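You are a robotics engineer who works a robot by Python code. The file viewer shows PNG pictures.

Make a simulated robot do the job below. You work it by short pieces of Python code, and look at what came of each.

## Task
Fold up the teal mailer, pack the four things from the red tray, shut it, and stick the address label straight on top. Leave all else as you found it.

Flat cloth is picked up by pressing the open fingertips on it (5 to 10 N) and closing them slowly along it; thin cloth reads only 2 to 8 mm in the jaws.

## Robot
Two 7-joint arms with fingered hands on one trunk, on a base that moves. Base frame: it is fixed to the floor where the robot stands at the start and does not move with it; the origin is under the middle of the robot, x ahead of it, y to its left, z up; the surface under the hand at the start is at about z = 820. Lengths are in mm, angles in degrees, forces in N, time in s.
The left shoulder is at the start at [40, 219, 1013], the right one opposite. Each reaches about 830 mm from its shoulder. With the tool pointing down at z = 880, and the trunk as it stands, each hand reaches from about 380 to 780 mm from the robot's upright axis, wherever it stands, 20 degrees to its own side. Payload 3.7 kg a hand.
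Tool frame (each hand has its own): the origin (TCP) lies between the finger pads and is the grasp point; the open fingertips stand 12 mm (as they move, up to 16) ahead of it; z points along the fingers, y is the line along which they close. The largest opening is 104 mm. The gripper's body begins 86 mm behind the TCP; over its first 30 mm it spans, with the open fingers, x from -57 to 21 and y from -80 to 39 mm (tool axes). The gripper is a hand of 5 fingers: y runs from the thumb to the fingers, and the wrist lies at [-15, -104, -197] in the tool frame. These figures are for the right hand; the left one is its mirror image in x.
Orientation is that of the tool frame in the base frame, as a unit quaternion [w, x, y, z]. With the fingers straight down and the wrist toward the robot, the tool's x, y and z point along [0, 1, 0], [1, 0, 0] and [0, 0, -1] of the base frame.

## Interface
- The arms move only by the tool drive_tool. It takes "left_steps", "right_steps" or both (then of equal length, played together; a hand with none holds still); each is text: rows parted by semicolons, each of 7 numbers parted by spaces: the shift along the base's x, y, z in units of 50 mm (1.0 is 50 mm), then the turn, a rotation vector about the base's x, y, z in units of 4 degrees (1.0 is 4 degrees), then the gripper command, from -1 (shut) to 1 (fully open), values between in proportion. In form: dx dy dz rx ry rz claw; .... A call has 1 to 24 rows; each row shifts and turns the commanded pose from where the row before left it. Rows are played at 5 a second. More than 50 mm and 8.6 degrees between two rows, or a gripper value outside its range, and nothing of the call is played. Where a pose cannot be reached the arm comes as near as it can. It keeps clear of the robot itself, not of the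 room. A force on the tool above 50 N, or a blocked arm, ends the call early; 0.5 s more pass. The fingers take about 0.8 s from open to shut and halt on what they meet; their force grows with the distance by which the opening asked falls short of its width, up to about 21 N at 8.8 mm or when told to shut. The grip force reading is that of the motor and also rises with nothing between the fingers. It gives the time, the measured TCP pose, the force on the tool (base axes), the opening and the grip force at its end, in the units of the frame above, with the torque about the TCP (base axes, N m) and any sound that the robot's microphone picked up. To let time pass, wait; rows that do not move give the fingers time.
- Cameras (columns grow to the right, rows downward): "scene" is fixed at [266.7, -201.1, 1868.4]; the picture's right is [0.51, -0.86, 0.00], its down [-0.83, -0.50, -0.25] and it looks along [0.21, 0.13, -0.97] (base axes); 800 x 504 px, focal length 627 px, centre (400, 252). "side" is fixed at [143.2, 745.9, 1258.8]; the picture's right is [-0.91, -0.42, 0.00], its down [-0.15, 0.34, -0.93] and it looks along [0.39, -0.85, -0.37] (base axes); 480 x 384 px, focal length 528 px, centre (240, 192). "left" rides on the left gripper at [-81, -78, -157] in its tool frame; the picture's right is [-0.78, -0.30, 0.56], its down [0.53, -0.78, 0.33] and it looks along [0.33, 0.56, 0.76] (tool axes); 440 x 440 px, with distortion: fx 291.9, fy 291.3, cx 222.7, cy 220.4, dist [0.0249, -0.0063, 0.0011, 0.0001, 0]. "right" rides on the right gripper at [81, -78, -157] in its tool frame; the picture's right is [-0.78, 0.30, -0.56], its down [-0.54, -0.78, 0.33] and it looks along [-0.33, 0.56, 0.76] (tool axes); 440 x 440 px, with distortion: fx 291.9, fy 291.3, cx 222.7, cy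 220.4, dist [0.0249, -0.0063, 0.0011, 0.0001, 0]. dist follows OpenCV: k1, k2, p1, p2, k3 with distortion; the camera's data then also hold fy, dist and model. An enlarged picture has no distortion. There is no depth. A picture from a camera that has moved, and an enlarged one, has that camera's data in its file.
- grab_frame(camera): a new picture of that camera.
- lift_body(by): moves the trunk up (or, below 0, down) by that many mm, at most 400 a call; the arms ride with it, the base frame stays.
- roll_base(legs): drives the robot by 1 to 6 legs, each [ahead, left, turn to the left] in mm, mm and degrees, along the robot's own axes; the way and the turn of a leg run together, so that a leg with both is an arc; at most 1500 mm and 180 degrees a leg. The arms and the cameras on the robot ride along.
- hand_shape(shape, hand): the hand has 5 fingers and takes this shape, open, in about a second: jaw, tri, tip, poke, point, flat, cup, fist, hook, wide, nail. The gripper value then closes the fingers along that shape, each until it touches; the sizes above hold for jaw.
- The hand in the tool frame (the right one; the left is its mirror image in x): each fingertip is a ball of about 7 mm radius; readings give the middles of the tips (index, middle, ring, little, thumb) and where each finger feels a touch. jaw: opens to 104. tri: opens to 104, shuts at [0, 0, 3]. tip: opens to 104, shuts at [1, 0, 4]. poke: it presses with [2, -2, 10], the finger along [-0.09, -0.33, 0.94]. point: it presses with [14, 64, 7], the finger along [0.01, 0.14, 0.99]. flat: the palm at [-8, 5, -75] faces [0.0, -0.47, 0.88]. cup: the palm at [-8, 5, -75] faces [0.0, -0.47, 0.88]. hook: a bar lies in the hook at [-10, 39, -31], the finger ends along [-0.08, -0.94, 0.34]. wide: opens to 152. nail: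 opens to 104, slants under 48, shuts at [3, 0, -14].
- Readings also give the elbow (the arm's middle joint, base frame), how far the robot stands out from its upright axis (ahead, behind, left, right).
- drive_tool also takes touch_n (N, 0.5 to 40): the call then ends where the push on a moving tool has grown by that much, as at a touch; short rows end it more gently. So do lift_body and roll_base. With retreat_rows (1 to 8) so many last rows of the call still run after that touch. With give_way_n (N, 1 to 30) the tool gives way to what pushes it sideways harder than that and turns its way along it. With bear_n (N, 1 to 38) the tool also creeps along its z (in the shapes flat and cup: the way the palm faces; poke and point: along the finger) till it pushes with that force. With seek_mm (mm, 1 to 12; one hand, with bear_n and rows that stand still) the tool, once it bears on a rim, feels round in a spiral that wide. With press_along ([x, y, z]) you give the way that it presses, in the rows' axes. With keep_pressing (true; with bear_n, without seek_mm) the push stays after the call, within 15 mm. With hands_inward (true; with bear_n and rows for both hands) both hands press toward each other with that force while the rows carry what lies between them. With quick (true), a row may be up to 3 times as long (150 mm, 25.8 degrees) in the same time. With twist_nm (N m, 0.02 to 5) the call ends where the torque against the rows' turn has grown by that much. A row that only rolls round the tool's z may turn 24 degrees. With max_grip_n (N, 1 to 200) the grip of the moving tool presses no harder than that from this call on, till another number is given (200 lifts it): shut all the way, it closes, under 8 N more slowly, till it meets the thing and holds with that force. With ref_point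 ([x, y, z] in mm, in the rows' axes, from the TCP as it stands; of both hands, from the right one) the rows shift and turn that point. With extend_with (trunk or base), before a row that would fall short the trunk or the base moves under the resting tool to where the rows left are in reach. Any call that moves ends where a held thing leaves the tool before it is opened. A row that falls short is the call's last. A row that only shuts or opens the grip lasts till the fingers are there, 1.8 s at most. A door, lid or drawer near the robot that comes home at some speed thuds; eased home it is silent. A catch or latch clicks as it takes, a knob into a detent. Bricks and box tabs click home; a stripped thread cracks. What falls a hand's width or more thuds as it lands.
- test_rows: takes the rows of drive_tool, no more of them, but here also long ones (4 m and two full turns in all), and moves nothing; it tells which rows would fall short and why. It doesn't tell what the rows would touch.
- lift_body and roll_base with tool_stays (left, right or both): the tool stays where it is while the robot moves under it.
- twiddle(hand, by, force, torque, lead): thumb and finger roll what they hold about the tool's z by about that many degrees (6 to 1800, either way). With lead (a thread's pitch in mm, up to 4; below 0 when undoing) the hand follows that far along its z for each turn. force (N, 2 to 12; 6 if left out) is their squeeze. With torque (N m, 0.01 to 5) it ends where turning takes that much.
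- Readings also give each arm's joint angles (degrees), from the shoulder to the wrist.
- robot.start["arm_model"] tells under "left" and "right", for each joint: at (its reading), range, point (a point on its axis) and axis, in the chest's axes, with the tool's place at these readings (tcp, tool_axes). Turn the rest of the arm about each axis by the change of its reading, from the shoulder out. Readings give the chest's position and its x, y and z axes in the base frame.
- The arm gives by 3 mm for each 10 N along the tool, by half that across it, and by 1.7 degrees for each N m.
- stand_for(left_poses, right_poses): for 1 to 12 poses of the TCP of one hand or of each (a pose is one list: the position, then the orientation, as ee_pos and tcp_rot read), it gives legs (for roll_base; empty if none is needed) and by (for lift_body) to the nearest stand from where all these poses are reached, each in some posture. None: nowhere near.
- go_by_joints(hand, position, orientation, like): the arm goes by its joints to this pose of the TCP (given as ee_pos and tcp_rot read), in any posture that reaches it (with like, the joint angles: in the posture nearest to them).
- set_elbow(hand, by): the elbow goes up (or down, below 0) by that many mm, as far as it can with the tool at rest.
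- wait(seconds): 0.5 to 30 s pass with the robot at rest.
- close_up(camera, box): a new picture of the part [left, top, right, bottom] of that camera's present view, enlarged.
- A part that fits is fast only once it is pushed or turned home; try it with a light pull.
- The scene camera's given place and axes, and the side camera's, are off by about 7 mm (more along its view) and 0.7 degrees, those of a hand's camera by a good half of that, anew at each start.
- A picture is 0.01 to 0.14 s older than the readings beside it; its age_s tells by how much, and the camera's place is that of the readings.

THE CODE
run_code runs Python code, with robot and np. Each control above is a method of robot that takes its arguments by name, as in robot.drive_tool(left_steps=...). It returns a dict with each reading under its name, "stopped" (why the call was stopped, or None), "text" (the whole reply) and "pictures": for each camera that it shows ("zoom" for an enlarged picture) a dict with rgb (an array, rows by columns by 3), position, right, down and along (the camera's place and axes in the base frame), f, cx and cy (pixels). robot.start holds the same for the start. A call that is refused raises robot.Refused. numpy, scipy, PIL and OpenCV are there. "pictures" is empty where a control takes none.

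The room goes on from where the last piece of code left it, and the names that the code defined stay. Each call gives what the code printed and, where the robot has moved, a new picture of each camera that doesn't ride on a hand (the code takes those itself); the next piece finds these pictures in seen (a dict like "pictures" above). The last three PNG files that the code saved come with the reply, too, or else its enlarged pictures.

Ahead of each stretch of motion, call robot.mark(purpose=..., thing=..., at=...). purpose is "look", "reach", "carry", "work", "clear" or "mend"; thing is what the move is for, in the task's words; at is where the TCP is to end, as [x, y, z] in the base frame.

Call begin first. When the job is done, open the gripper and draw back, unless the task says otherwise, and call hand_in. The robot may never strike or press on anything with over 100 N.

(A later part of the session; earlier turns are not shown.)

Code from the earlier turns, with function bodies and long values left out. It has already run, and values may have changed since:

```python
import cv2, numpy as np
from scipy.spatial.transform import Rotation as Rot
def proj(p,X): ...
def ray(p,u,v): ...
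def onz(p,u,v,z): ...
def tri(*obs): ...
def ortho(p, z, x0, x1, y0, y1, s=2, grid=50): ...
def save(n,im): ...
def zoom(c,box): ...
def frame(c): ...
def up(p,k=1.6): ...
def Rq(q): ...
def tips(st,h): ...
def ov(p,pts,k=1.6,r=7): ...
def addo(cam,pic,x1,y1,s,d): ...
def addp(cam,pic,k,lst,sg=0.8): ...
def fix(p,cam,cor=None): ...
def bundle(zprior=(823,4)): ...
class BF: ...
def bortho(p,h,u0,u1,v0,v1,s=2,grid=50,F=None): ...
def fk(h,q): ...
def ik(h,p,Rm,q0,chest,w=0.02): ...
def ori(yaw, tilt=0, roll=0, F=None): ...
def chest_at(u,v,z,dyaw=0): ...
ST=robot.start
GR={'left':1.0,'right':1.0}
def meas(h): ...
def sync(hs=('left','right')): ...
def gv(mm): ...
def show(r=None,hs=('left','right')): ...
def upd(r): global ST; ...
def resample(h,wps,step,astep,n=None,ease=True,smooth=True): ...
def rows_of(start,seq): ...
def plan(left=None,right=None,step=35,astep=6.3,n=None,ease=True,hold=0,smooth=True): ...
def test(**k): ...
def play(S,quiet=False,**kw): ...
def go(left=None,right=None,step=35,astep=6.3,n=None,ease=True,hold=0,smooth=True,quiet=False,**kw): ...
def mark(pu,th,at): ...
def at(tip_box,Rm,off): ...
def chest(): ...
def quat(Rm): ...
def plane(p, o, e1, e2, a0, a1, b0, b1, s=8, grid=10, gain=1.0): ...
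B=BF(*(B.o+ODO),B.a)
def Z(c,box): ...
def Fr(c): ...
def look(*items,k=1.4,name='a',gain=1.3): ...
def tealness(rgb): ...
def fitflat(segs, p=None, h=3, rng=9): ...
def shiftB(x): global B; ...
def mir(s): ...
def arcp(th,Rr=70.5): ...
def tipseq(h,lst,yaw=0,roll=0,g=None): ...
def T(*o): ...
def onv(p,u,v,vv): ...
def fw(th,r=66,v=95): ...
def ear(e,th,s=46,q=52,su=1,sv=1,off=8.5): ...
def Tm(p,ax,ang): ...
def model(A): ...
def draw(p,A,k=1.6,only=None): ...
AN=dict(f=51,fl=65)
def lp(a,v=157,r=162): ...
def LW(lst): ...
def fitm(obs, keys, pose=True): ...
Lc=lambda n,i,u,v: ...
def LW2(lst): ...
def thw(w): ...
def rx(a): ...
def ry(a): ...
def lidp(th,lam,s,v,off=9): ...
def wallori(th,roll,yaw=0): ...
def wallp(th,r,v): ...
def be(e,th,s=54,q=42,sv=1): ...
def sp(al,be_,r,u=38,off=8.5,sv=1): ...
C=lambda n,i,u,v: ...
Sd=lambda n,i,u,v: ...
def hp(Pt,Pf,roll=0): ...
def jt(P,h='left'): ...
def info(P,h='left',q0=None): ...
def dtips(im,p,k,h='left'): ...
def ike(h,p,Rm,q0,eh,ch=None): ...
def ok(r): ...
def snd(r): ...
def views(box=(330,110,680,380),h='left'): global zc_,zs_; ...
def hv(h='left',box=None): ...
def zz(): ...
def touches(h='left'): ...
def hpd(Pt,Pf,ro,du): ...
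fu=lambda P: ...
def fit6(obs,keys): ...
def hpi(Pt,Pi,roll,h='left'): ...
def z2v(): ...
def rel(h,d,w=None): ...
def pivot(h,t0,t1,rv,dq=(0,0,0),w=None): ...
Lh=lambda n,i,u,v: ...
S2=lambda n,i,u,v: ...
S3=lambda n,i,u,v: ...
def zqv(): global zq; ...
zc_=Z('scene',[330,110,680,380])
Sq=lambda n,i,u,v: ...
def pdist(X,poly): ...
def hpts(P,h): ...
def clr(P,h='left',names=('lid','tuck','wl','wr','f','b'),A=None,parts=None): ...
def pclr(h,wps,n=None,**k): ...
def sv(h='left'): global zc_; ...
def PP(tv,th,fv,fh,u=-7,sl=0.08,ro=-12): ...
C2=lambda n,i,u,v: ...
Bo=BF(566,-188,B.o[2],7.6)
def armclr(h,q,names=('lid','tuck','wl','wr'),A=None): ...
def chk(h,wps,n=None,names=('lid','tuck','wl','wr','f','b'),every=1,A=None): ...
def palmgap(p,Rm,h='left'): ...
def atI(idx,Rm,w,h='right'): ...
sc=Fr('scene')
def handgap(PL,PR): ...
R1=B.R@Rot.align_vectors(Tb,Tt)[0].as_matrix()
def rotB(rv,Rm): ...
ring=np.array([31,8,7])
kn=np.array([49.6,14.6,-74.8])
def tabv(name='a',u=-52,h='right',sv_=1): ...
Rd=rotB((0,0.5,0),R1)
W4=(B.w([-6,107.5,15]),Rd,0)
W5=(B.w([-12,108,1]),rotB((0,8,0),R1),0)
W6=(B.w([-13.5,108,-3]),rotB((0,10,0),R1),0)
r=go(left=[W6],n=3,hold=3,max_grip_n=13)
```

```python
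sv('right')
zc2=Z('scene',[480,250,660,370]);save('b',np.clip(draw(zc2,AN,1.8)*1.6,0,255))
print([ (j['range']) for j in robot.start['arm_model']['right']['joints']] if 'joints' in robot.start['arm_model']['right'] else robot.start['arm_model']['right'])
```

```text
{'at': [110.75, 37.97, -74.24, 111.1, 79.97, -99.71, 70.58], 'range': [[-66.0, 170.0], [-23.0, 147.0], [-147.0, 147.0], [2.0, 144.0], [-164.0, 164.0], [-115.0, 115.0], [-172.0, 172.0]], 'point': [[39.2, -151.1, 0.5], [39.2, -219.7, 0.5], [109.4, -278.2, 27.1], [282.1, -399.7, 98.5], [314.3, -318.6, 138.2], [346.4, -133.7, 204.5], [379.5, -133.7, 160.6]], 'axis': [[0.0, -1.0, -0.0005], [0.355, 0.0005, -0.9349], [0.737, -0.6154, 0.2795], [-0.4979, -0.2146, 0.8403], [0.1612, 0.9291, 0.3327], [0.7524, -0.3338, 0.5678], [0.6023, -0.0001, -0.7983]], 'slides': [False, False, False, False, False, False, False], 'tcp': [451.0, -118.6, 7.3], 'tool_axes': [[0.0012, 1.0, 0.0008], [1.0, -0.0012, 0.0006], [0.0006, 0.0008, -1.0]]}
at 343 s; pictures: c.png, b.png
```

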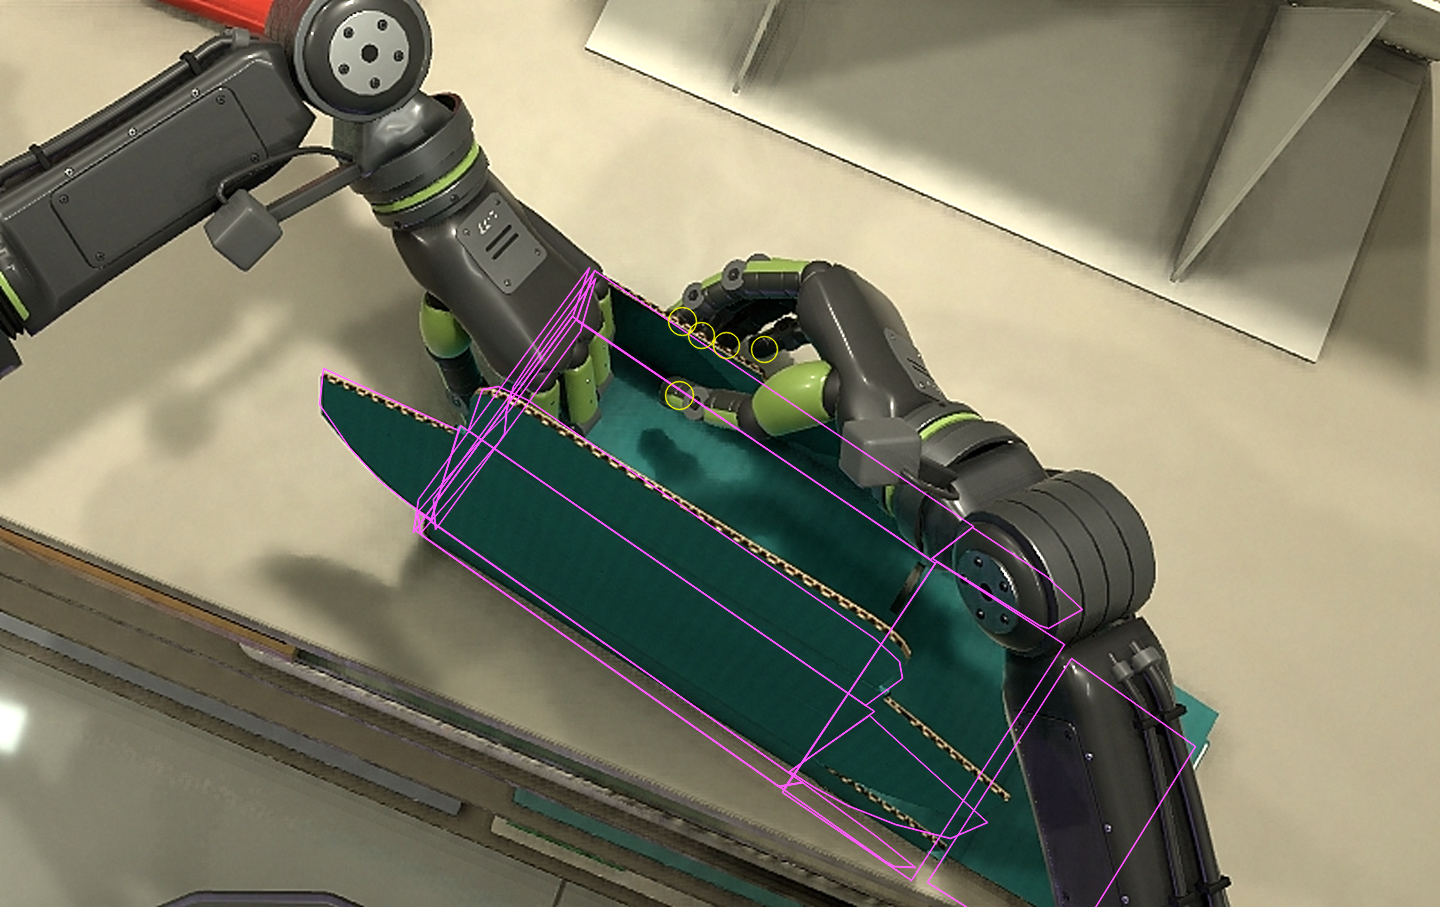

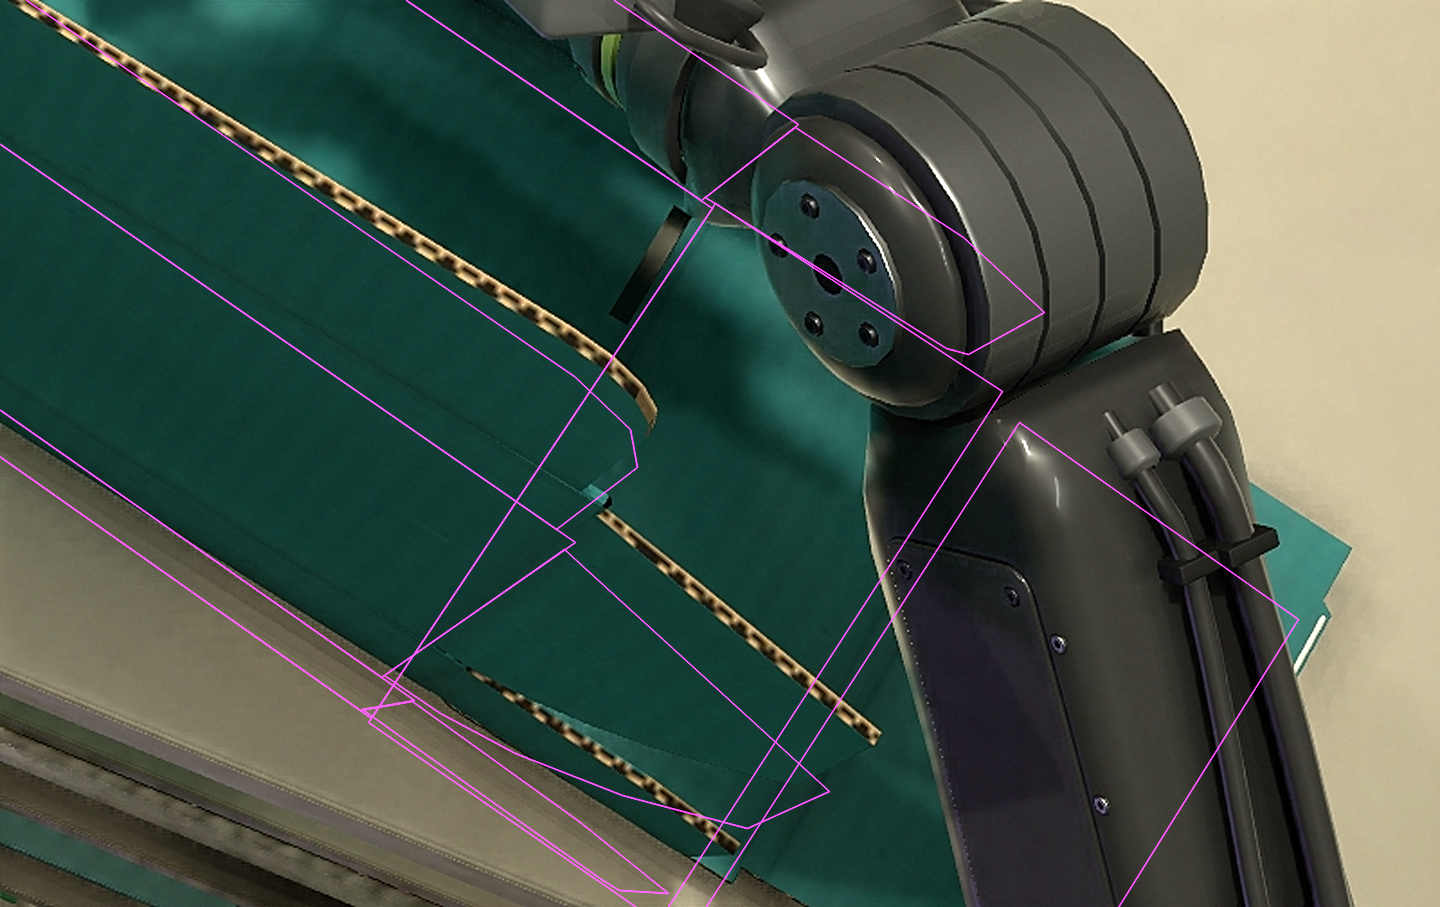

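```python
obs=[(zc_,1.8,'wl',5,324,376),(zc_,1.8,'wl',4,321,412),(zc_,1.8,'wr',5,1009,798),(zc_,1.8,'br',3,945,845),(zc_,1.8,'ir',1,1217,713),(zc_,1.8,'base',3,421,533),
(zc2,1.8,'lid',2,604,505),(zc2,1.8,'b',2,468,667),(zc2,1.8,'br',3,738,848),(zc2,1.8,'wr',5,878,738),(zc2,1.8,'ir',1,1351,548)]
fitm(obs,['b','lid','wl','wr','br','or']);print(B.o,B.a);touches('left');touches('right')
print(B.l(onz(zc2,650/1.8,265/1.8,821.3)) if True else 0)
print('shoulder',B.l(chest()[0]+chest()[1]@np.array([39.2,-219.7,0.5])),'chest',B.l(chest()[0]))
res=[]
q0=np.array(ST['right_joint angles'])
for yaw in (0,15,30,45,60,75,90):
  for tilt in (0,15,30,45):
    for roll in (-30,-15,0,15,30,45,60,75):
        Rm_=ori(yaw,tilt,roll)
        P=atI((-95,30,60),Rm_,0)
        H=hpts(P,'right');X,r_=H['fing'];X2,r2=H['thumb'];X=np.r_[X,X2];r_=np.r_[r_,r2];i=np.argmax(X[:,0]+r_)
        sh=np.array([-74-(X[i,0]+r_[i]),30-X[i,1],62-X[i,2]]);P=(P[0]+B.R@sh,Rm_,0)
        c=clr(P,'right',names=('lid','tuck','wl','wr'),A=dict(AN,b=90,lid=5))[0]
        if c[0]<3: continue
        q,e_,pts=ik('right',P[0],P[1],q0,chest())
        if e_>1: continue
        a=armclr('right',q)
        res.append((round(144-q[3]),yaw,tilt,roll,i,c,a,q.round(0).astype(int).tolist()))
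for x in sorted(res,reverse=True)[:25]: print(x)
```

```text
shift [ 4.5 -0.6  2. ] {'b': 87.3, 'lid': 6.9, 'wl': -6.2, 'wr': 0.3, 'br': 1.6, 'or': 10.7} res [0.8, 0.5, 0.8, 0.3, 0.6, 0.4, -3.2, -0.3, 0.4, 0.2, -0.3, -0.1, 2.2, 0.8, -2.4, -0.5, -3.9, -1.4, 0.7, 0.2, -0.6, -0.3]
[ 545.  -232.5  818.3] -3.4360764458670743
touch 0 [-14.4  99.7  21.2]
touch 1 [  0.7 101.1  16.7]
touch 2 [19.3 98.9 11.2]
touch 3 [ 60.5 103.7  79.2]
touch 4 [ -8.4 110.3  15.1]
touch 0 [74.4 59.  65.4]
[  43.1 -110.1    3. ]
shoulder [-391.  -235.4  262.1] chest [-471.   -27.1  261.6]
(20, 75, 30, 45, np.int64(15), (3, 'wrist', 'wr'), ((4, 'wr'), [-344, -383, 29]), [22, 38, -42, 124, 83, -42, 11])
(19, 90, 45, -15, np.int64(12), (5, 'wrist', 'wr'), ((11, 'wr'), [-389, -376, 8]), [11, 36, -27, 125, 91, -44, -62])
(19, 75, 45, 75, np.int64(15), (8, 'fing', 'lid'), ((26, 'wr'), [-383, -360, -1]), [12, 33, -37, 125, 81, -31, 34])
(19, 75, 45, 45, np.int64(15), (8, 'fing', 'lid'), ((37, 'wr'), [-358, -394, 32]), [20, 41, -51, 125, 70, -19, 18])
(18, 90, 45, -30, np.int64(12), (9, 'fing', 'lid'), ((22, 'wr'), [-399, -380, 8]), [9, 37, -29, 126, 90, -40, -78])
(18, 75, 45, 60, np.int64(15), (8, 'fing', 'lid'), ((32, 'wr'), [-374, -376, 12]), [15, 37, -42, 126, 77, -26, 24])
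(17, 60, 30, 75, np.int64(15), (8, 'fing', 'lid'), ((27, 'wr'), [-373, -363, 4]), [14, 34, -38, 127, 73, -33, 44])
(17, 60, 15, 45, np.int64(15), (8, 'fing', 'lid'), ((14, 'wr'), [-316, -385, 46]), [30, 39, -47, 127, 69, -49, 34])
(16, 45, 15, 75, np.int64(15), (8, 'fing', 'lid'), ((27, 'wr'), [-367, -359, 3]), [15, 33, -37, 128, 68, -38, 52])
(16, 45, 0, 45, np.int64(15), (8, 'fing', 'lid'), ((17, 'wr'), [-291, -370, 52]), [35, 36, -49, 128, 64, -61, 50])
(16, 30, 0, 75, np.int64(15), (8, 'fing', 'lid'), ((27, 'wr'), [-361, -354, 2]), [17, 32, -37, 128, 65, -42, 58])
(16, 15, 45, -30, np.int64(8), (5, 'fing', 'lid'), ((85, 'wr'), [-229, -240, 44]), [46, 11, -94, 128, -41, -113, 46])
(15, 60, 30, 60, np.int64(15), (8, 'fing', 'lid'), ((36, 'wr'), [-366, -368, 9]), [16, 35, -41, 129, 61, -36, 42])
(14, 60, 30, 45, np.int64(15), (8, 'fing', 'lid'), ((47, 'wr'), [-361, -368, 11]), [17, 35, -44, 130, 49, -39, 39])
(14, 15, 45, 45, np.int64(10), (3, 'fing', 'lid'), ((167, 'lid'), [-405, -260, -46]), [8, 15, -63, 130, -55, -68, 101])
(14, 0, 45, 0, np.int64(0), (3, 'fing', 'lid'), ((134, 'wr'), [-284, -236, -3]), [32, 10, -81, 130, -54, -113, 62])
(14, 0, 30, 15, np.int64(6), (5, 'fing', 'lid'), ((126, 'wr'), [-282, -241, 0]), [33, 11, -78, 130, -36, -111, 82])
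(13, 90, 30, -15, np.int64(12), (6, 'fing', 'lid'), ((20, 'wr'), [-313, -432, 102]), [39, 51, -56, 131, 68, -35, -24])
(13, 45, 15, 60, np.int64(15), (8, 'fing', 'lid'), ((39, 'wr'), [-353, -355, 6]), [19, 32, -40, 131, 54, -46, 54])
(13, 30, 0, 60, np.int64(15), (8, 'fing', 'lid'), ((38, 'wr'), [-335, -347, 8]), [22, 30, -40, 131, 52, -55, 64])
(13, 15, 45, -15, np.int64(8), (4, 'fing', 'lid'), ((114, 'wr'), [-259, -252, 18]), [39, 13, -87, 131, -45, -106, 53])
(13, 0, 15, 0, np.int64(2), (5, 'fing', 'lid'), ((148, 'lid'), [-361, -158, -39]), [15, -4, -54, 131, -40, -113, 40])
(12, 30, 45, 30, np.int64(14), (8, 'fing', 'lid'), ((149, 'lid'), [-535, -167, -44]), [-18, -3, -36, 132, -22, -36, 37])
(12, 15, 0, 15, np.int64(14), (6, 'fing', 'lid'), ((57, 'wr'), [-222, -266, 57]), [47, 16, -65, 132, 22, -107, 82])
(12, 0, 45, 60, np.int64(0), (3, 'fing', 'lid'), ((182, 'lid'), [-393, -282, -38]), [10, 19, -69, 132, -64, -85, 123])
at 343 s; pictures: none, as the robot has not moved
```

```python
shiftB([0,-4.5,0]);AN['b']=85;AN['lid']=9
def fwd(P,h='right',k=5,ax=0,s=1):
    H=hpts(P,h);X=np.vstack([H[n][0] for n in H]);r_=np.concatenate([H[n][1] for n in H]);nm=sum([[n]*len(H[n][1]) for n in H],[])
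    i=np.argsort(-(s*X[:,ax]+r_))[:k];return [(nm[j],round(X[j,ax]+s*r_[j]),X[j].round(0).astype(int).tolist()) for j in i]
def tabclr(h,q):
    co,cR=chest();pts=fk(h,q)[2]@cR.T+co;e=Bo.l(pts[3]);w=Bo.l(pts[5]);X=e+np.outer(np.linspace(0,1,15),w-e)
    d=np.where(X[:,0]>-150,X[:,2],np.hypot(X[:,0]+150,np.maximum(X[:,2],0)));return round(d.min()-45),w.round(0).astype(int).tolist()
for o in [(45,15,55),(45,25,55),(50,30,50),(40,25,45),(35,20,55)]:
    Rm_=ori(*o);P=atI((-100,40,62),Rm_,0);f=fwd(P);P=(P[0]+B.R@np.array([-74-f[0][1],0,0]),Rm_,0)
    q,e_,pts=ik('right',P[0],P[1],q0,chest());print(o,fwd(P),q.round(0),round(e_,1),tabclr('right',q),clr(P,'right',names=('lid','wr')))
print('table edge',Bo.l(onz(sc,640/1.6,512/1.6,818)),Bo.l(onz(sc,1250/1.6,742/1.6,818)),Bo.l(B.o))
```

```text
(45, 15, 55) [('fing', -74, [-83, -26, 69]), ('fing', -77, [-86, -6, 57]), ('palm', -77, [-90, -35, 67]), ('fing', -85, [-94, -10, 73]), ('palm', -88, [-101, -25, 91])] [ 16.  46. -35. 136.  62. -42.  50.] 0.0 (110, [-218, -189, 139]) [(-1, 'fing', 'lid'), (1, 'palm', 'lid'), (21, 'wrist', 'lid')]
(45, 25, 55) [('fing', -74, [-83, -14, 58]), ('fing', -74, [-83, -36, 68]), ('palm', -79, [-92, -43, 65]), ('fing', -83, [-92, 3, 63]), ('fing', -83, [-92, -18, 73])] [  4.  39. -28. 139.  49. -41.  50.] 0.0 (109, [-244, -185, 122]) [(-1, 'fing', 'lid'), (4, 'palm', 'lid'), (23, 'fing', 'table')]
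(50, 30, 50) [('fing', -74, [-83, -13, 65]), ('fing', -75, [-84, -34, 75]), ('palm', -79, [-92, -42, 72]), ('fing', -84, [-93, 4, 68]), ('fing', -85, [-94, -17, 79])] [  4.  40. -29. 139.  47. -39.  46.] 0.0 (111, [-247, -184, 122]) [(-5, 'fing', 'lid'), (0, 'palm', 'lid'), (27, 'fing', 'table')]
(40, 25, 45) [('fing', -74, [-83, -19, 72]), ('fing', -78, [-87, -38, 84]), ('fing', -82, [-91, 0, 73]), ('palm', -83, [-96, -46, 81]), ('fing', -86, [-95, -20, 86])] [  4.  34. -28. 142.  36. -51.  51.] 6.6 (128, [-255, -169, 138]) [(-3, 'fing', 'lid'), (3, 'palm', 'lid'), (31, 'fing', 'table')]
(35, 20, 55) [('fing', -74, [-83, -20, 57]), ('fing', -76, [-85, -41, 69]), ('fing', -81, [-90, -1, 62]), ('palm', -82, [-95, -48, 66]), ('fing', -83, [-92, -22, 73])] [  1.  33. -26. 142.  39. -50.  57.] 0.0 (123, [-256, -175, 131]) [(0, 'fing', 'lid'), (5, 'palm', 'lid'), (24, 'fing', 'table')]
table edge [-168.4   75.    -0.3] [-144.4 -586.4   -0.3] [-27.6 -45.7   0. ]
at 343 s; pictures: none, as the robot has not moved
```

```python
Rb_=ori(52,18,62)
P=atI((-100,85,55),Rb_,0);f=fwd(P);print(f)
du=-74-f[0][1]
def PB(u,v,h=55): return atI((-100+du+u,v,h),Rb_,0)
wps=[atI((88,30,92),ori(30,0,48),20),atI((75,-110,105),ori(40,8,54),10),atI((10,-192,92),ori(48,14,60),0),atI((-90,-190,72),Rb_,0),PB(-20,-110,58),PB(-18,0),PB(-15,85)]
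def chk2(h,wps,n=None,names=('lid','tuck','wl','wr','f','b','br','fr'),every=1,A=None):
    S=plan(**{h:wps},n=n)[h];q=np.array(ST[h+'_joint angles'])
    for i,(p,Rm,g) in enumerate(S):
        q,e_,pts=ik(h,p,Rm,q,chest())
        if i%every==0 or i==len(S)-1: print(i,B.l(p).round(0),clr((p,Rm,(g+1)*52),h,names=names,A=A)[:2],armclr(h,q,A=A),tabclr(h,q),q.round(0).astype(int).tolist(),'e%.0f'%e_)
chk2('right',wps)
```

```text
[('fing', -18, [-27, 24, 50]), ('palm', -21, [-34, 15, 48]), ('fing', -24, [-33, 45, 41]), ('fing', -30, [-39, 39, 57]), ('palm', -30, [-48, -7, 57])]
0 [71. 35. 79.] [(3, 'fing', 'f'), (9, 'thumb', 'f')] ((26, 'wr'), [-236, -355, 95]) (77, [-9, -202, 203]) [49, 32, -39, 93, 76, -61, 37] e0
1 [76. 17. 90.] [(8, 'thumb', 'f'), (12, 'fing', 'f')] ((44, 'wr'), [-235, -359, 101]) (82, [2, -225, 211]) [50, 33, -37, 90, 82, -64, 31] e0
2 [77. -4. 93.] [(9, 'thumb', 'f'), (13, 'fing', 'f')] ((59, 'wr'), [-243, -370, 101]) (85, [1, -249, 210]) [49, 35, -34, 89, 86, -64, 27] e0
3 [ 77. -28.  96.] [(11, 'thumb', 'f'), (13, 'fing', 'f')] ((77, 'wr'), [-254, -382, 100]) (88, [-2, -276, 208]) [47, 37, -31, 89, 90, -65, 23] e0
4 [ 76. -55.  99.] [(12, 'fing', 'f'), (13, 'thumb', 'f')] ((96, 'wr'), [-266, -394, 100]) (92, [-7, -305, 206]) [45, 40, -28, 89, 95, -67, 19] e0
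5 [ 74. -83. 100.] [(11, 'fing', 'f'), (15, 'thumb', 'f')] ((118, 'wr'), [-279, -406, 99]) (94, [-13, -336, 202]) [43, 42, -25, 88, 99, -68, 15] e0
6 [  71. -111.  101.] [(9, 'fing', 'f'), (10, 'fing', 'fr')] ((140, 'wr'), [-292, -416, 99]) (97, [-20, -366, 198]) [41, 45, -22, 87, 104, -70, 10] e0
7 [  64. -138.  100.] [(2, 'fing', 'fr'), (19, 'fing', 'f')] ((162, 'wr'), [-306, -425, 98]) (98, [-29, -395, 190]) [38, 47, -18, 85, 108, -73, 6] e0
8 [  47. -170.   97.] [(7, 'fing', 'fr'), (39, 'thumb', 'fr')] ((187, 'wr'), [-329, -438, 96]) (98, [-48, -427, 179]) [32, 50, -14, 86, 113, -75, 2] e0
9 [  23. -195.   91.] [(27, 'fing', 'fr'), (55, 'fing', 'table')] ((207, 'wr'), [-357, -448, 93]) (97, [-73, -450, 166]) [25, 53, -8, 87, 118, -76, -1] e0
10 [  -4. -201.   85.] [(42, 'fing', 'fr'), (48, 'fing', 'table')] ((211, 'wr'), [-384, -454, 88]) (93, [-98, -454, 154]) [16, 54, -3, 92, 121, -75, -2] e0
11 [ -39. -201.   78.] [(34, 'thumb', 'br'), (38, 'fing', 'br')] ((206, 'wr'), [-418, -457, 83]) (91, [-131, -448, 143]) [6, 55, 4, 99, 123, -73, -3] e0
12 [ -74. -200.   71.] [(12, 'fing', 'br'), (18, 'thumb', 'br')] ((201, 'wr'), [-453, -455, 76]) (88, [-165, -441, 132]) [-5, 54, 11, 106, 123, -72, -3] e0
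13 [-104. -195.   65.] [(10, 'fing', 'br'), (27, 'fing', 'table')] ((198, 'wr'), [-482, -449, 70]) (87, [-194, -432, 125]) [-13, 52, 17, 111, 123, -71, -3] e0
14 [-136. -178.   60.] [(6, 'fing', 'br'), (22, 'fing', 'table')] ((185, 'wr'), [-508, -441, 64]) (94, [-221, -408, 120]) [-20, 49, 20, 119, 121, -69, -2] e0
15 [-163. -152.   56.] [(10, 'fing', 'br'), (18, 'fing', 'table')] ((168, 'wr'), [-526, -433, 60]) (103, [-243, -377, 116]) [-24, 47, 19, 126, 117, -65, 0] e0
16 [-177. -124.   54.] [(15, 'fing', 'table'), (17, 'fing', 'br')] ((149, 'wr'), [-528, -428, 55]) (107, [-251, -348, 113]) [-24, 46, 15, 130, 112, -61, 3] e0
17 [-178.  -98.   52.] [(14, 'fing', 'table'), (18, 'fing', 'br')] ((127, 'wr'), [-515, -424, 47]) (104, [-248, -321, 112]) [-21, 45, 9, 132, 107, -57, 7] e0
18 [-178.  -69.   51.] [(13, 'fing', 'table'), (16, 'fing', 'br')] ((104, 'wr'), [-498, -417, 36]) (99, [-242, -294, 111]) [-16, 44, 2, 133, 100, -55, 12] e0
19 [-177.  -41.   51.] [(12, 'fing', 'table'), (15, 'fing', 'b')] ((83, 'wr'), [-479, -404, 22]) (94, [-236, -266, 110]) [-10, 41, -5, 134, 93, -54, 18] e0
20 [-176.  -15.   50.] [(12, 'fing', 'table'), (14, 'fing', 'b')] ((66, 'wr'), [-462, -388, 8]) (91, [-230, -241, 110]) [-6, 38, -11, 134, 86, -54, 22] e0
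21 [-175.    9.   50.] [(12, 'fing', 'table'), (14, 'fing', 'b')] ((53, 'wr'), [-447, -371, -4]) (88, [-224, -217, 110]) [-2, 34, -15, 134, 80, -54, 26] e0
22 [-174.   32.   50.] [(12, 'fing', 'table'), (13, 'fing', 'b')] ((44, 'wr'), [-433, -352, -15]) (85, [-219, -195, 110]) [1, 30, -19, 133, 74, -55, 30] e0
23 [-174.   55.   50.] [(12, 'fing', 'b'), (12, 'fing', 'table')] ((38, 'wr'), [-421, -333, -23]) (82, [-214, -173, 110]) [3, 27, -23, 132, 69, -56, 32] e0
24 [-173.   77.   50.] [(11, 'fing', 'b'), (12, 'fing', 'table')] ((37, 'wr'), [-409, -314, -30]) (79, [-209, -152, 110]) [5, 23, -26, 130, 65, -56, 34] e0
at 343 s; pictures: none, as the robot has not moved
```

```python
wps=[atI((90,35,96),ori(30,0,48),22),atI((76,-105,114),ori(40,8,54),10),atI((10,-195,100),ori(48,14,60),0),atI((-90,-198,80),Rb_,0),PB(-22,-125,68),PB(-16,0,68),PB(-12,95,68)]
pm,Rm=meas('left');dv=np.degrees(Rot.from_matrix(Rm@R1.T).as_rotvec())@B.R;print(dv,B.l(pm))
Rp=rotB((0,-3.5-dv[1],0),Rm);W7=(pm+B.R@np.array([1.5,0,-15.5]),Rp,0)
print(B.l(W7[0]+Rp@kn),B.l(W7[0]+Rp@ring))
test(right=wps)
robot.mark(purpose='reach',thing='back wall of the teal mailer',at=wps[-1][0].round(0).tolist())
S=plan(right=wps,n=22);SL=plan(left=[W7],n=5,hold=17);S['left']=SL['left']
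r=play(S);touches('left');touches('right');print(np.array(r['left_torque'])@B.R,'knuckle',B.l(meas('left')[0]+meas('left')[1]@kn))
sv('right');hv('left')
```

```text
[-0.5  1.8 -0.4] [ -7.5 110.3  19.4]
[ 56.7 107.5  69.7] [22.5 97.9 -6.6]
27 rows: every row is in reach
right fingertips at the last pose, as now bent (base frame): [[391.0, -125.0, 888.0], [397.0, -132.0, 873.0], [404.0, -139.0, 861.0], [416.0, -152.0, 852.0], [364.0, -147.0, 878.0]]
t 348.6 stopped None {'left_touch': [[-7.2, 7.0, 1.7], [14.4, 6.4, 8.0], [30.4, 5.9, 4.3], [48.3, 14.6, -71.8], [-2.2, -2.4, 3.2]]}
  right tcp [-169.8   86.6   63.9] err [-0.1  0.1  0.7] F [-0.1 -0.5  1.2] w 0.0 gf 21.1 elbow [-280. -360.   -7.] q [ 14.  30. -35. 131.  64. -48.  43.]
    tips [[-172.6, 89.4, 66.3], [-166.8, 84.1, 53.8], [-157.3, 81.3, 40.2], [-143.6, 68.8, 33.1], [-158.8, 89.8, 65.9]]
  left tcp [ -4.3 109.2  14.2] err [ 1.7 -1.1 10.3] F [ 0.7  3.2 21. ] w 11.8 gf 12.7 elbow [-217.  367.  164.] q [ 69.  24. -68.  66. 117. -83. -66.]
    tips [[-12.1, 97.1, 14.8], [6.1, 96.8, 13.3], [21.6, 98.0, 12.8], [39.6, 96.2, 22.5], [-7.4, 117.5, 10.6]]
touch 0 [-12.1 102.8  15.4]
touch 1 [ 7.9 99.8  5.6]
touch 2 [24.3 99.4  6.3]
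touch 3 [ 55.7 105.5  78.2]
touch 4 [ -6.9 111.1  11. ]
[ 0.1 -0.1 -0.2] knuckle [ 57.5 106.1  80.8]
at 349 s; pictures: scene, side, c.png, a.png
```

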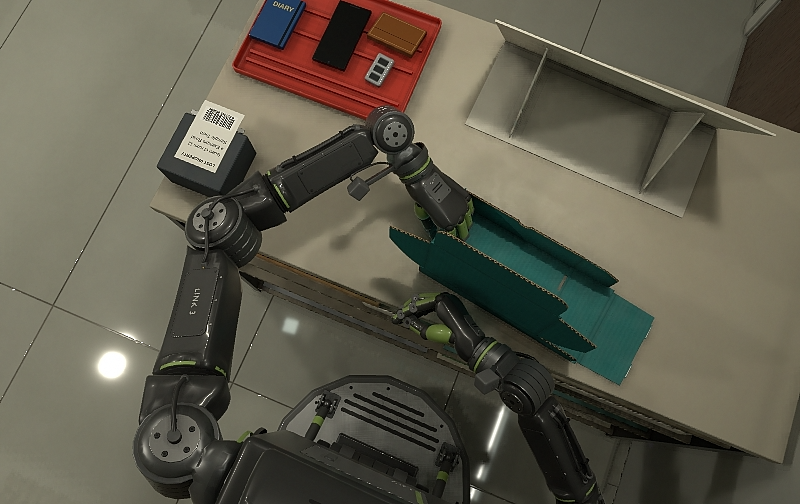

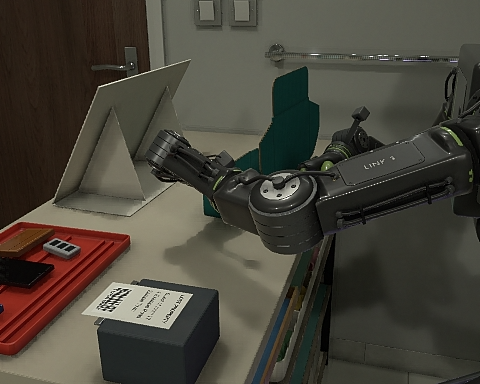

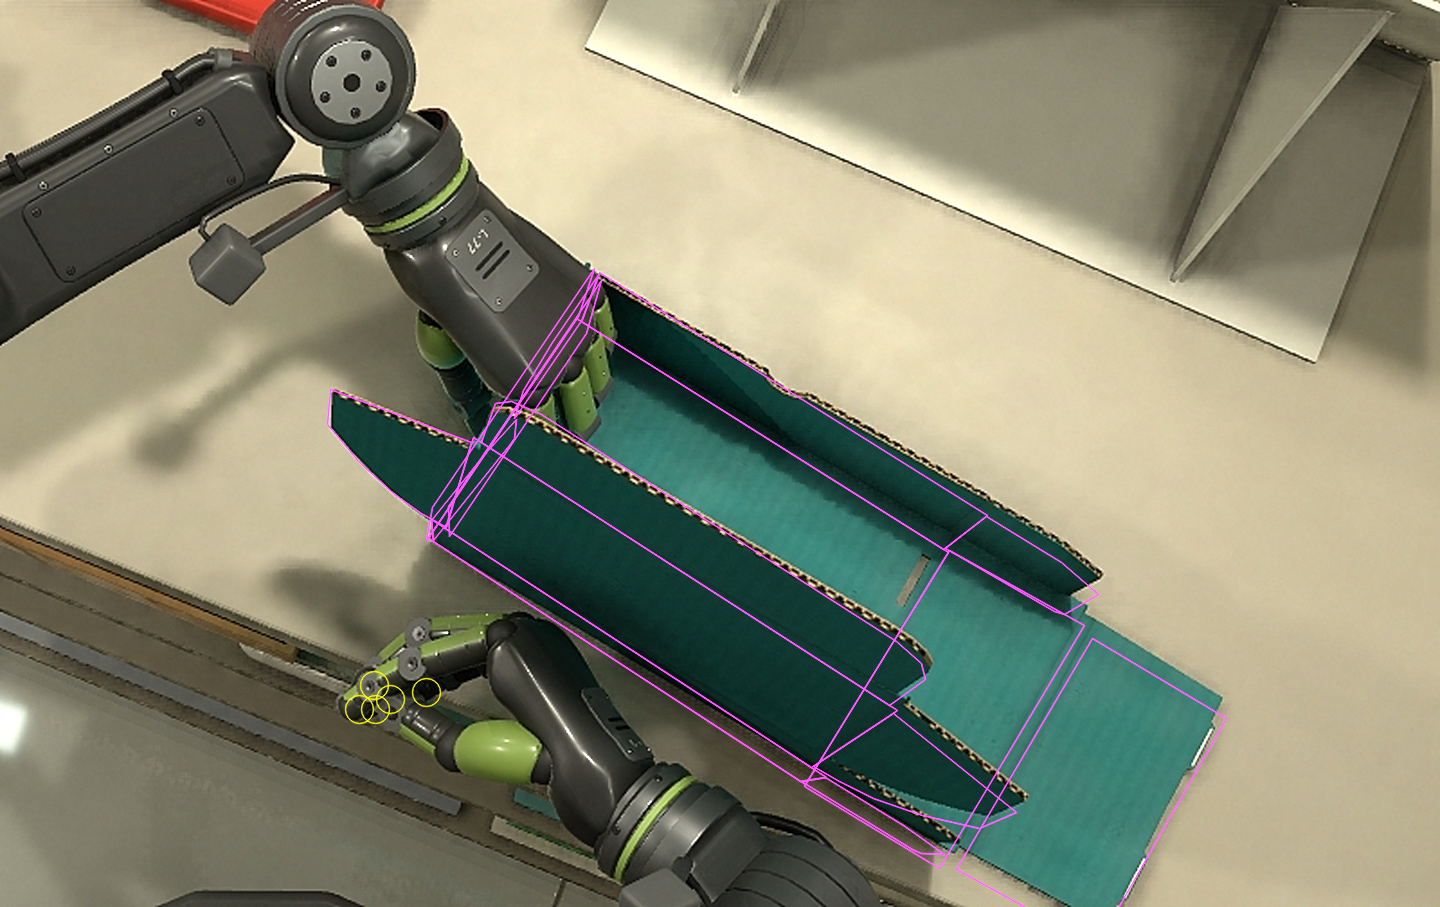

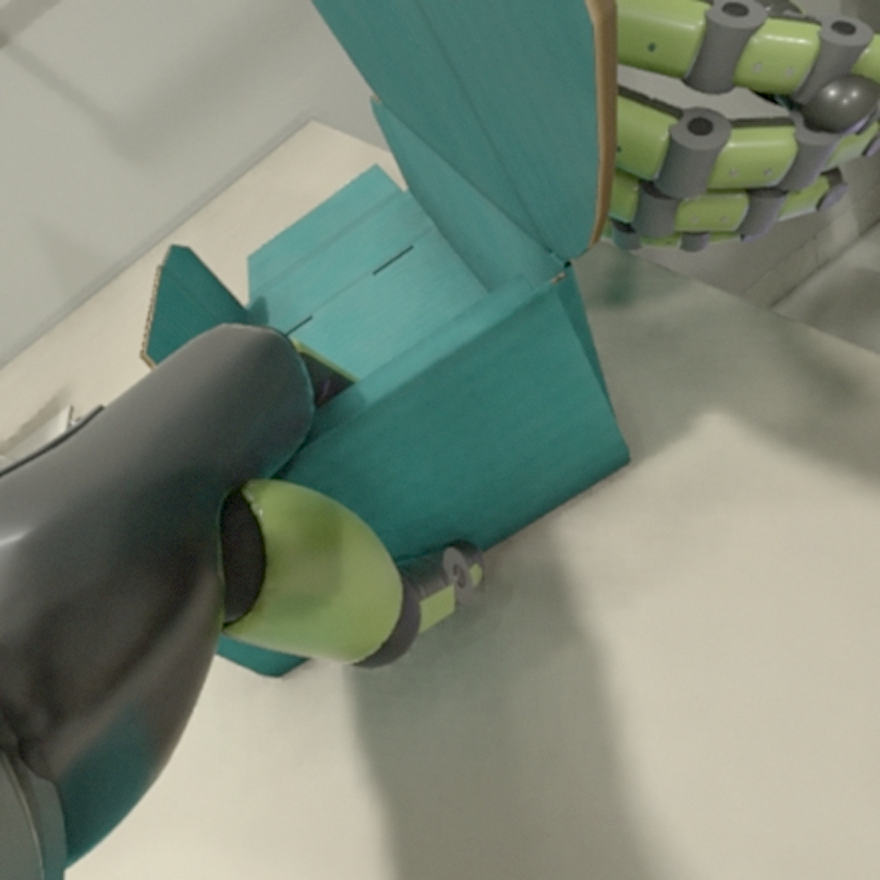

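```python
def rearv(name='a'):
    pl=Fr('left');c=proj(pl,B.w([[-72,110,76]]))[0];z3=Z('left',[int(c[0]-40),int(c[1]-37),int(c[0]+34),int(min(440,c[1]+37))]);save(name,np.clip(255*(up(z3,2)/255.)**.6*1.3,0,255))
robot.mark(purpose='work',thing='back wall of the teal mailer',at=rel('right',(26,0,0))[0].round(0).tolist())
r=go(right=[rel('right',(30,0,0))],n=8,ease=False,touch_n=7);touches('right');show(r,['left']);print(np.array(r['right_torque'])@B.R)
rearv();sv('right')
```

```text
t 350.8 stopped stopped in row 8 (right hand): the force on the tool changed by as much as was asked; the commanded pose now lies on the row's line, as far along as the tool got {'left_touch': [[-7.7, 7.5, 2.8], [10.0, 6.4, 3.3], [27.1, 4.7, -0.7], [48.3, 14.3, -71.7], [-1.9, -1.7, 1.9]]}
  right tcp [-143.5   87.8   62.9] err [0. 0. 0.] F [-0.2 -0.7  0.4] w 0.0 gf 20.9 elbow [-267. -357.   -3.] q [ 17.  30. -34. 126.  68. -48.  41.]
    tips [[-146.3, 90.6, 65.3], [-140.6, 85.2, 52.8], [-131.1, 82.5, 39.2], [-117.4, 69.8, 32.1], [-132.6, 90.9, 64.9]]
t 350.8 stopped stopped in row 8 (right hand): the force on the tool changed by as much as was asked; the commanded pose now lies on the row's line, as far along as the tool got {'left_touch': [[-7.7, 7.5, 2.8], [10.0, 6.4, 3.3], [27.1, 4.7, -0.7], [48.3, 14.3, -71.7], [-1.9, -1.7, 1.9]]}
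  left tcp [ -2.3 110.   15.5] err [ 3.6 -0.3 11.6] F [-0.9  0.5  4.4] w 11.3 gf 12.5 elbow [-217.  367.  164.] q [ 69.  24. -67.  66. 117. -83. -66.]
    tips [[-9.8, 97.1, 17.1], [7.3, 97.5, 14.2], [24.4, 97.9, 13.2], [41.5, 97.3, 24.0], [-5.3, 116.3, 14.2]]
[-0.  -0.  -0.1]
at 351 s; pictures: scene, side, a.png, c.png
```

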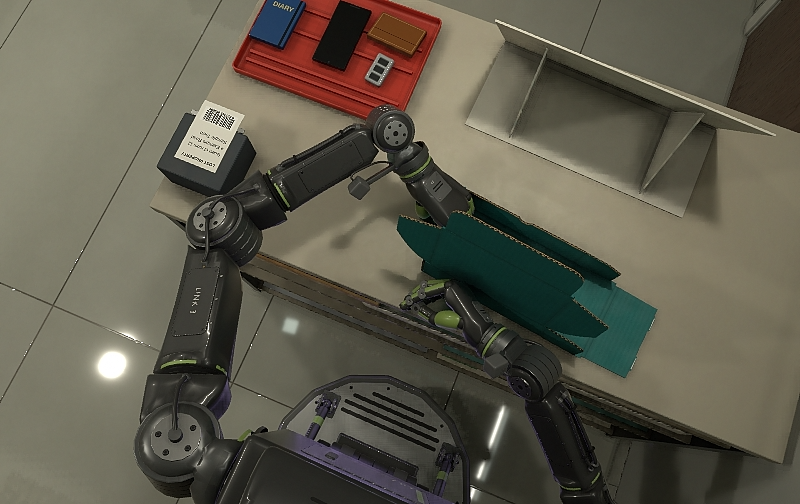

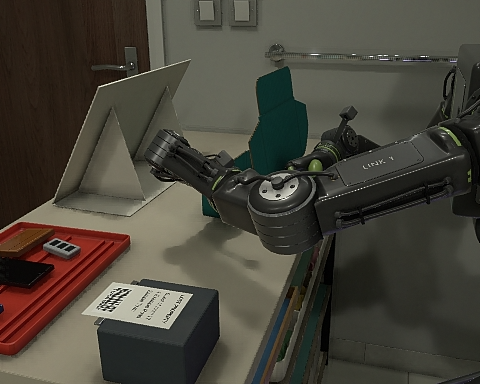

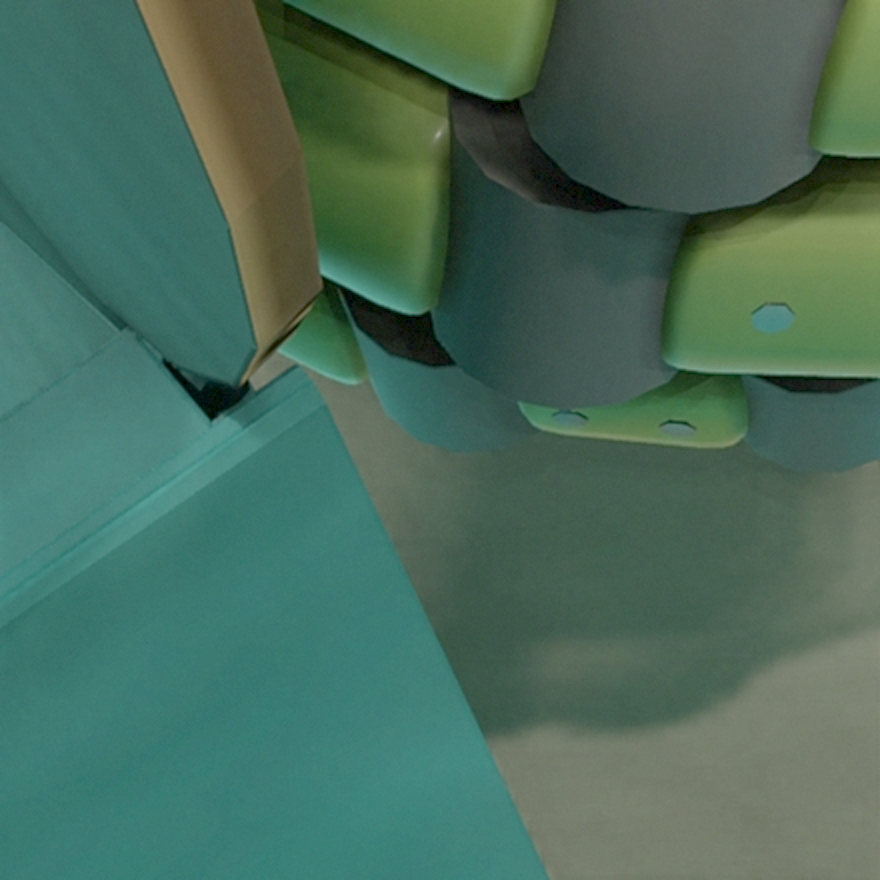

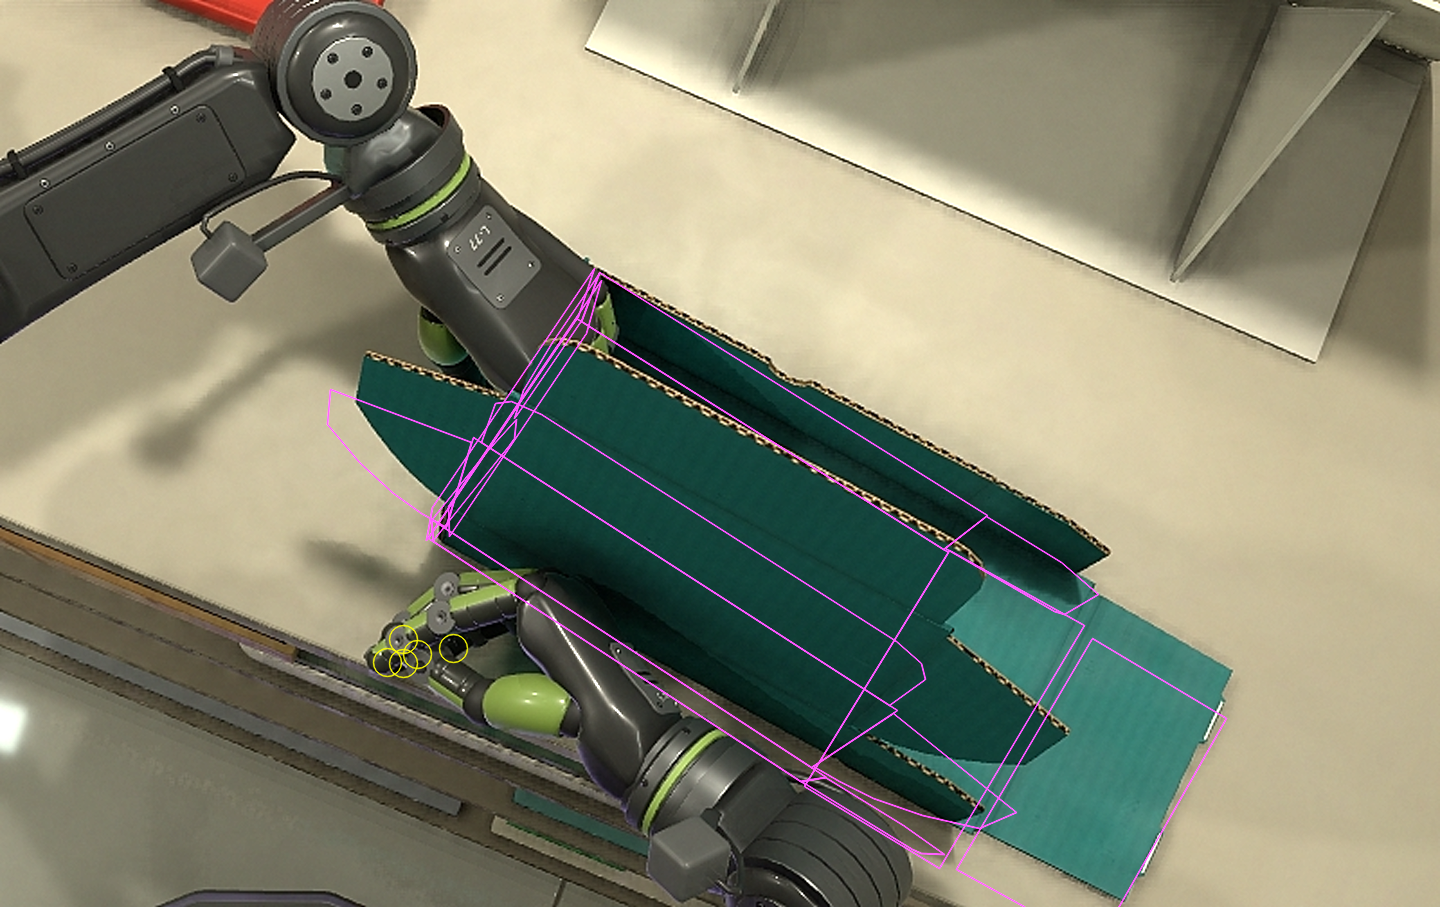

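```python
sync();GR['left']=-1
pm,Rm=meas('left')
W8=(pm+B.R@np.array([-8,0,-15]),rotB((0,11,0),Rm),0)
robot.mark(purpose='work',thing='left inner wall of the teal mailer',at=W8[0].round(0).tolist())
r=go(left=[W8],n=7,hold=2,max_grip_n=17);snd(r);touches('left');print(np.array(r['left_torque'])@B.R,'knuckle',B.l(meas('left')[0]+meas('left')[1]@kn));print(r['text'][-300:])
rearv();sv('right')
```

```text
t 352.8 stopped None {'left_mean force': [3.01, 2.15, 32.17], 'left_touch': [[-6.2, 7.8, 3.8], [9.7, 5.2, 1.0], [28.9, 4.5, 3.5], [49.0, 13.8, -74.4], [-0.7, -3.0, 3.1]], 'right_mean force': [-0.5, -0.18, 0.32]}
  left tcp [ -4.1 107.6  19.1] err [ 6.2 -2.4 18.6] F [ 2.9  1.5 32. ] w 9.1 gf 17.3 elbow [-209.  351.  164.] q [ 70.  21. -67.  60. 119. -87. -65.]
    tips [[-10.8, 96.4, 20.5], [5.8, 95.7, 15.9], [22.2, 97.4, 15.3], [40.5, 95.3, 23.6], [-5.4, 115.0, 15.8]]
sound: []
touch 0 [-11.3  99.7  19.1]
touch 1 [  4.8 101.4  17. ]
touch 2 [22.7 99.7  9.6]
touch 3 [ 62.8 107.1  79.6]
touch 4 [ -5.5 109.8  15.6]
[ 0.3 -2.6  0.1] knuckle [ 63.4 106.3  80. ]
e tool's z of: [30.0, -210.0]
trunk travel left (down, up): [-318.0, 153.0]
robot x, y, heading: [75.1, -231.4, 7.4]
stands out: [636.0, 392.0, 395.0, 442.0]
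chest position: [73.7, -230.8, 1080.1]
chest axes: [[0.9915, 0.1301, 0.0016], [-0.1301, 0.9915, 0.0], [-0.0016, -0.0002, 1.0]]
stops so far: 1
at 353 s; pictures: scene, side, a.png, c.png
```

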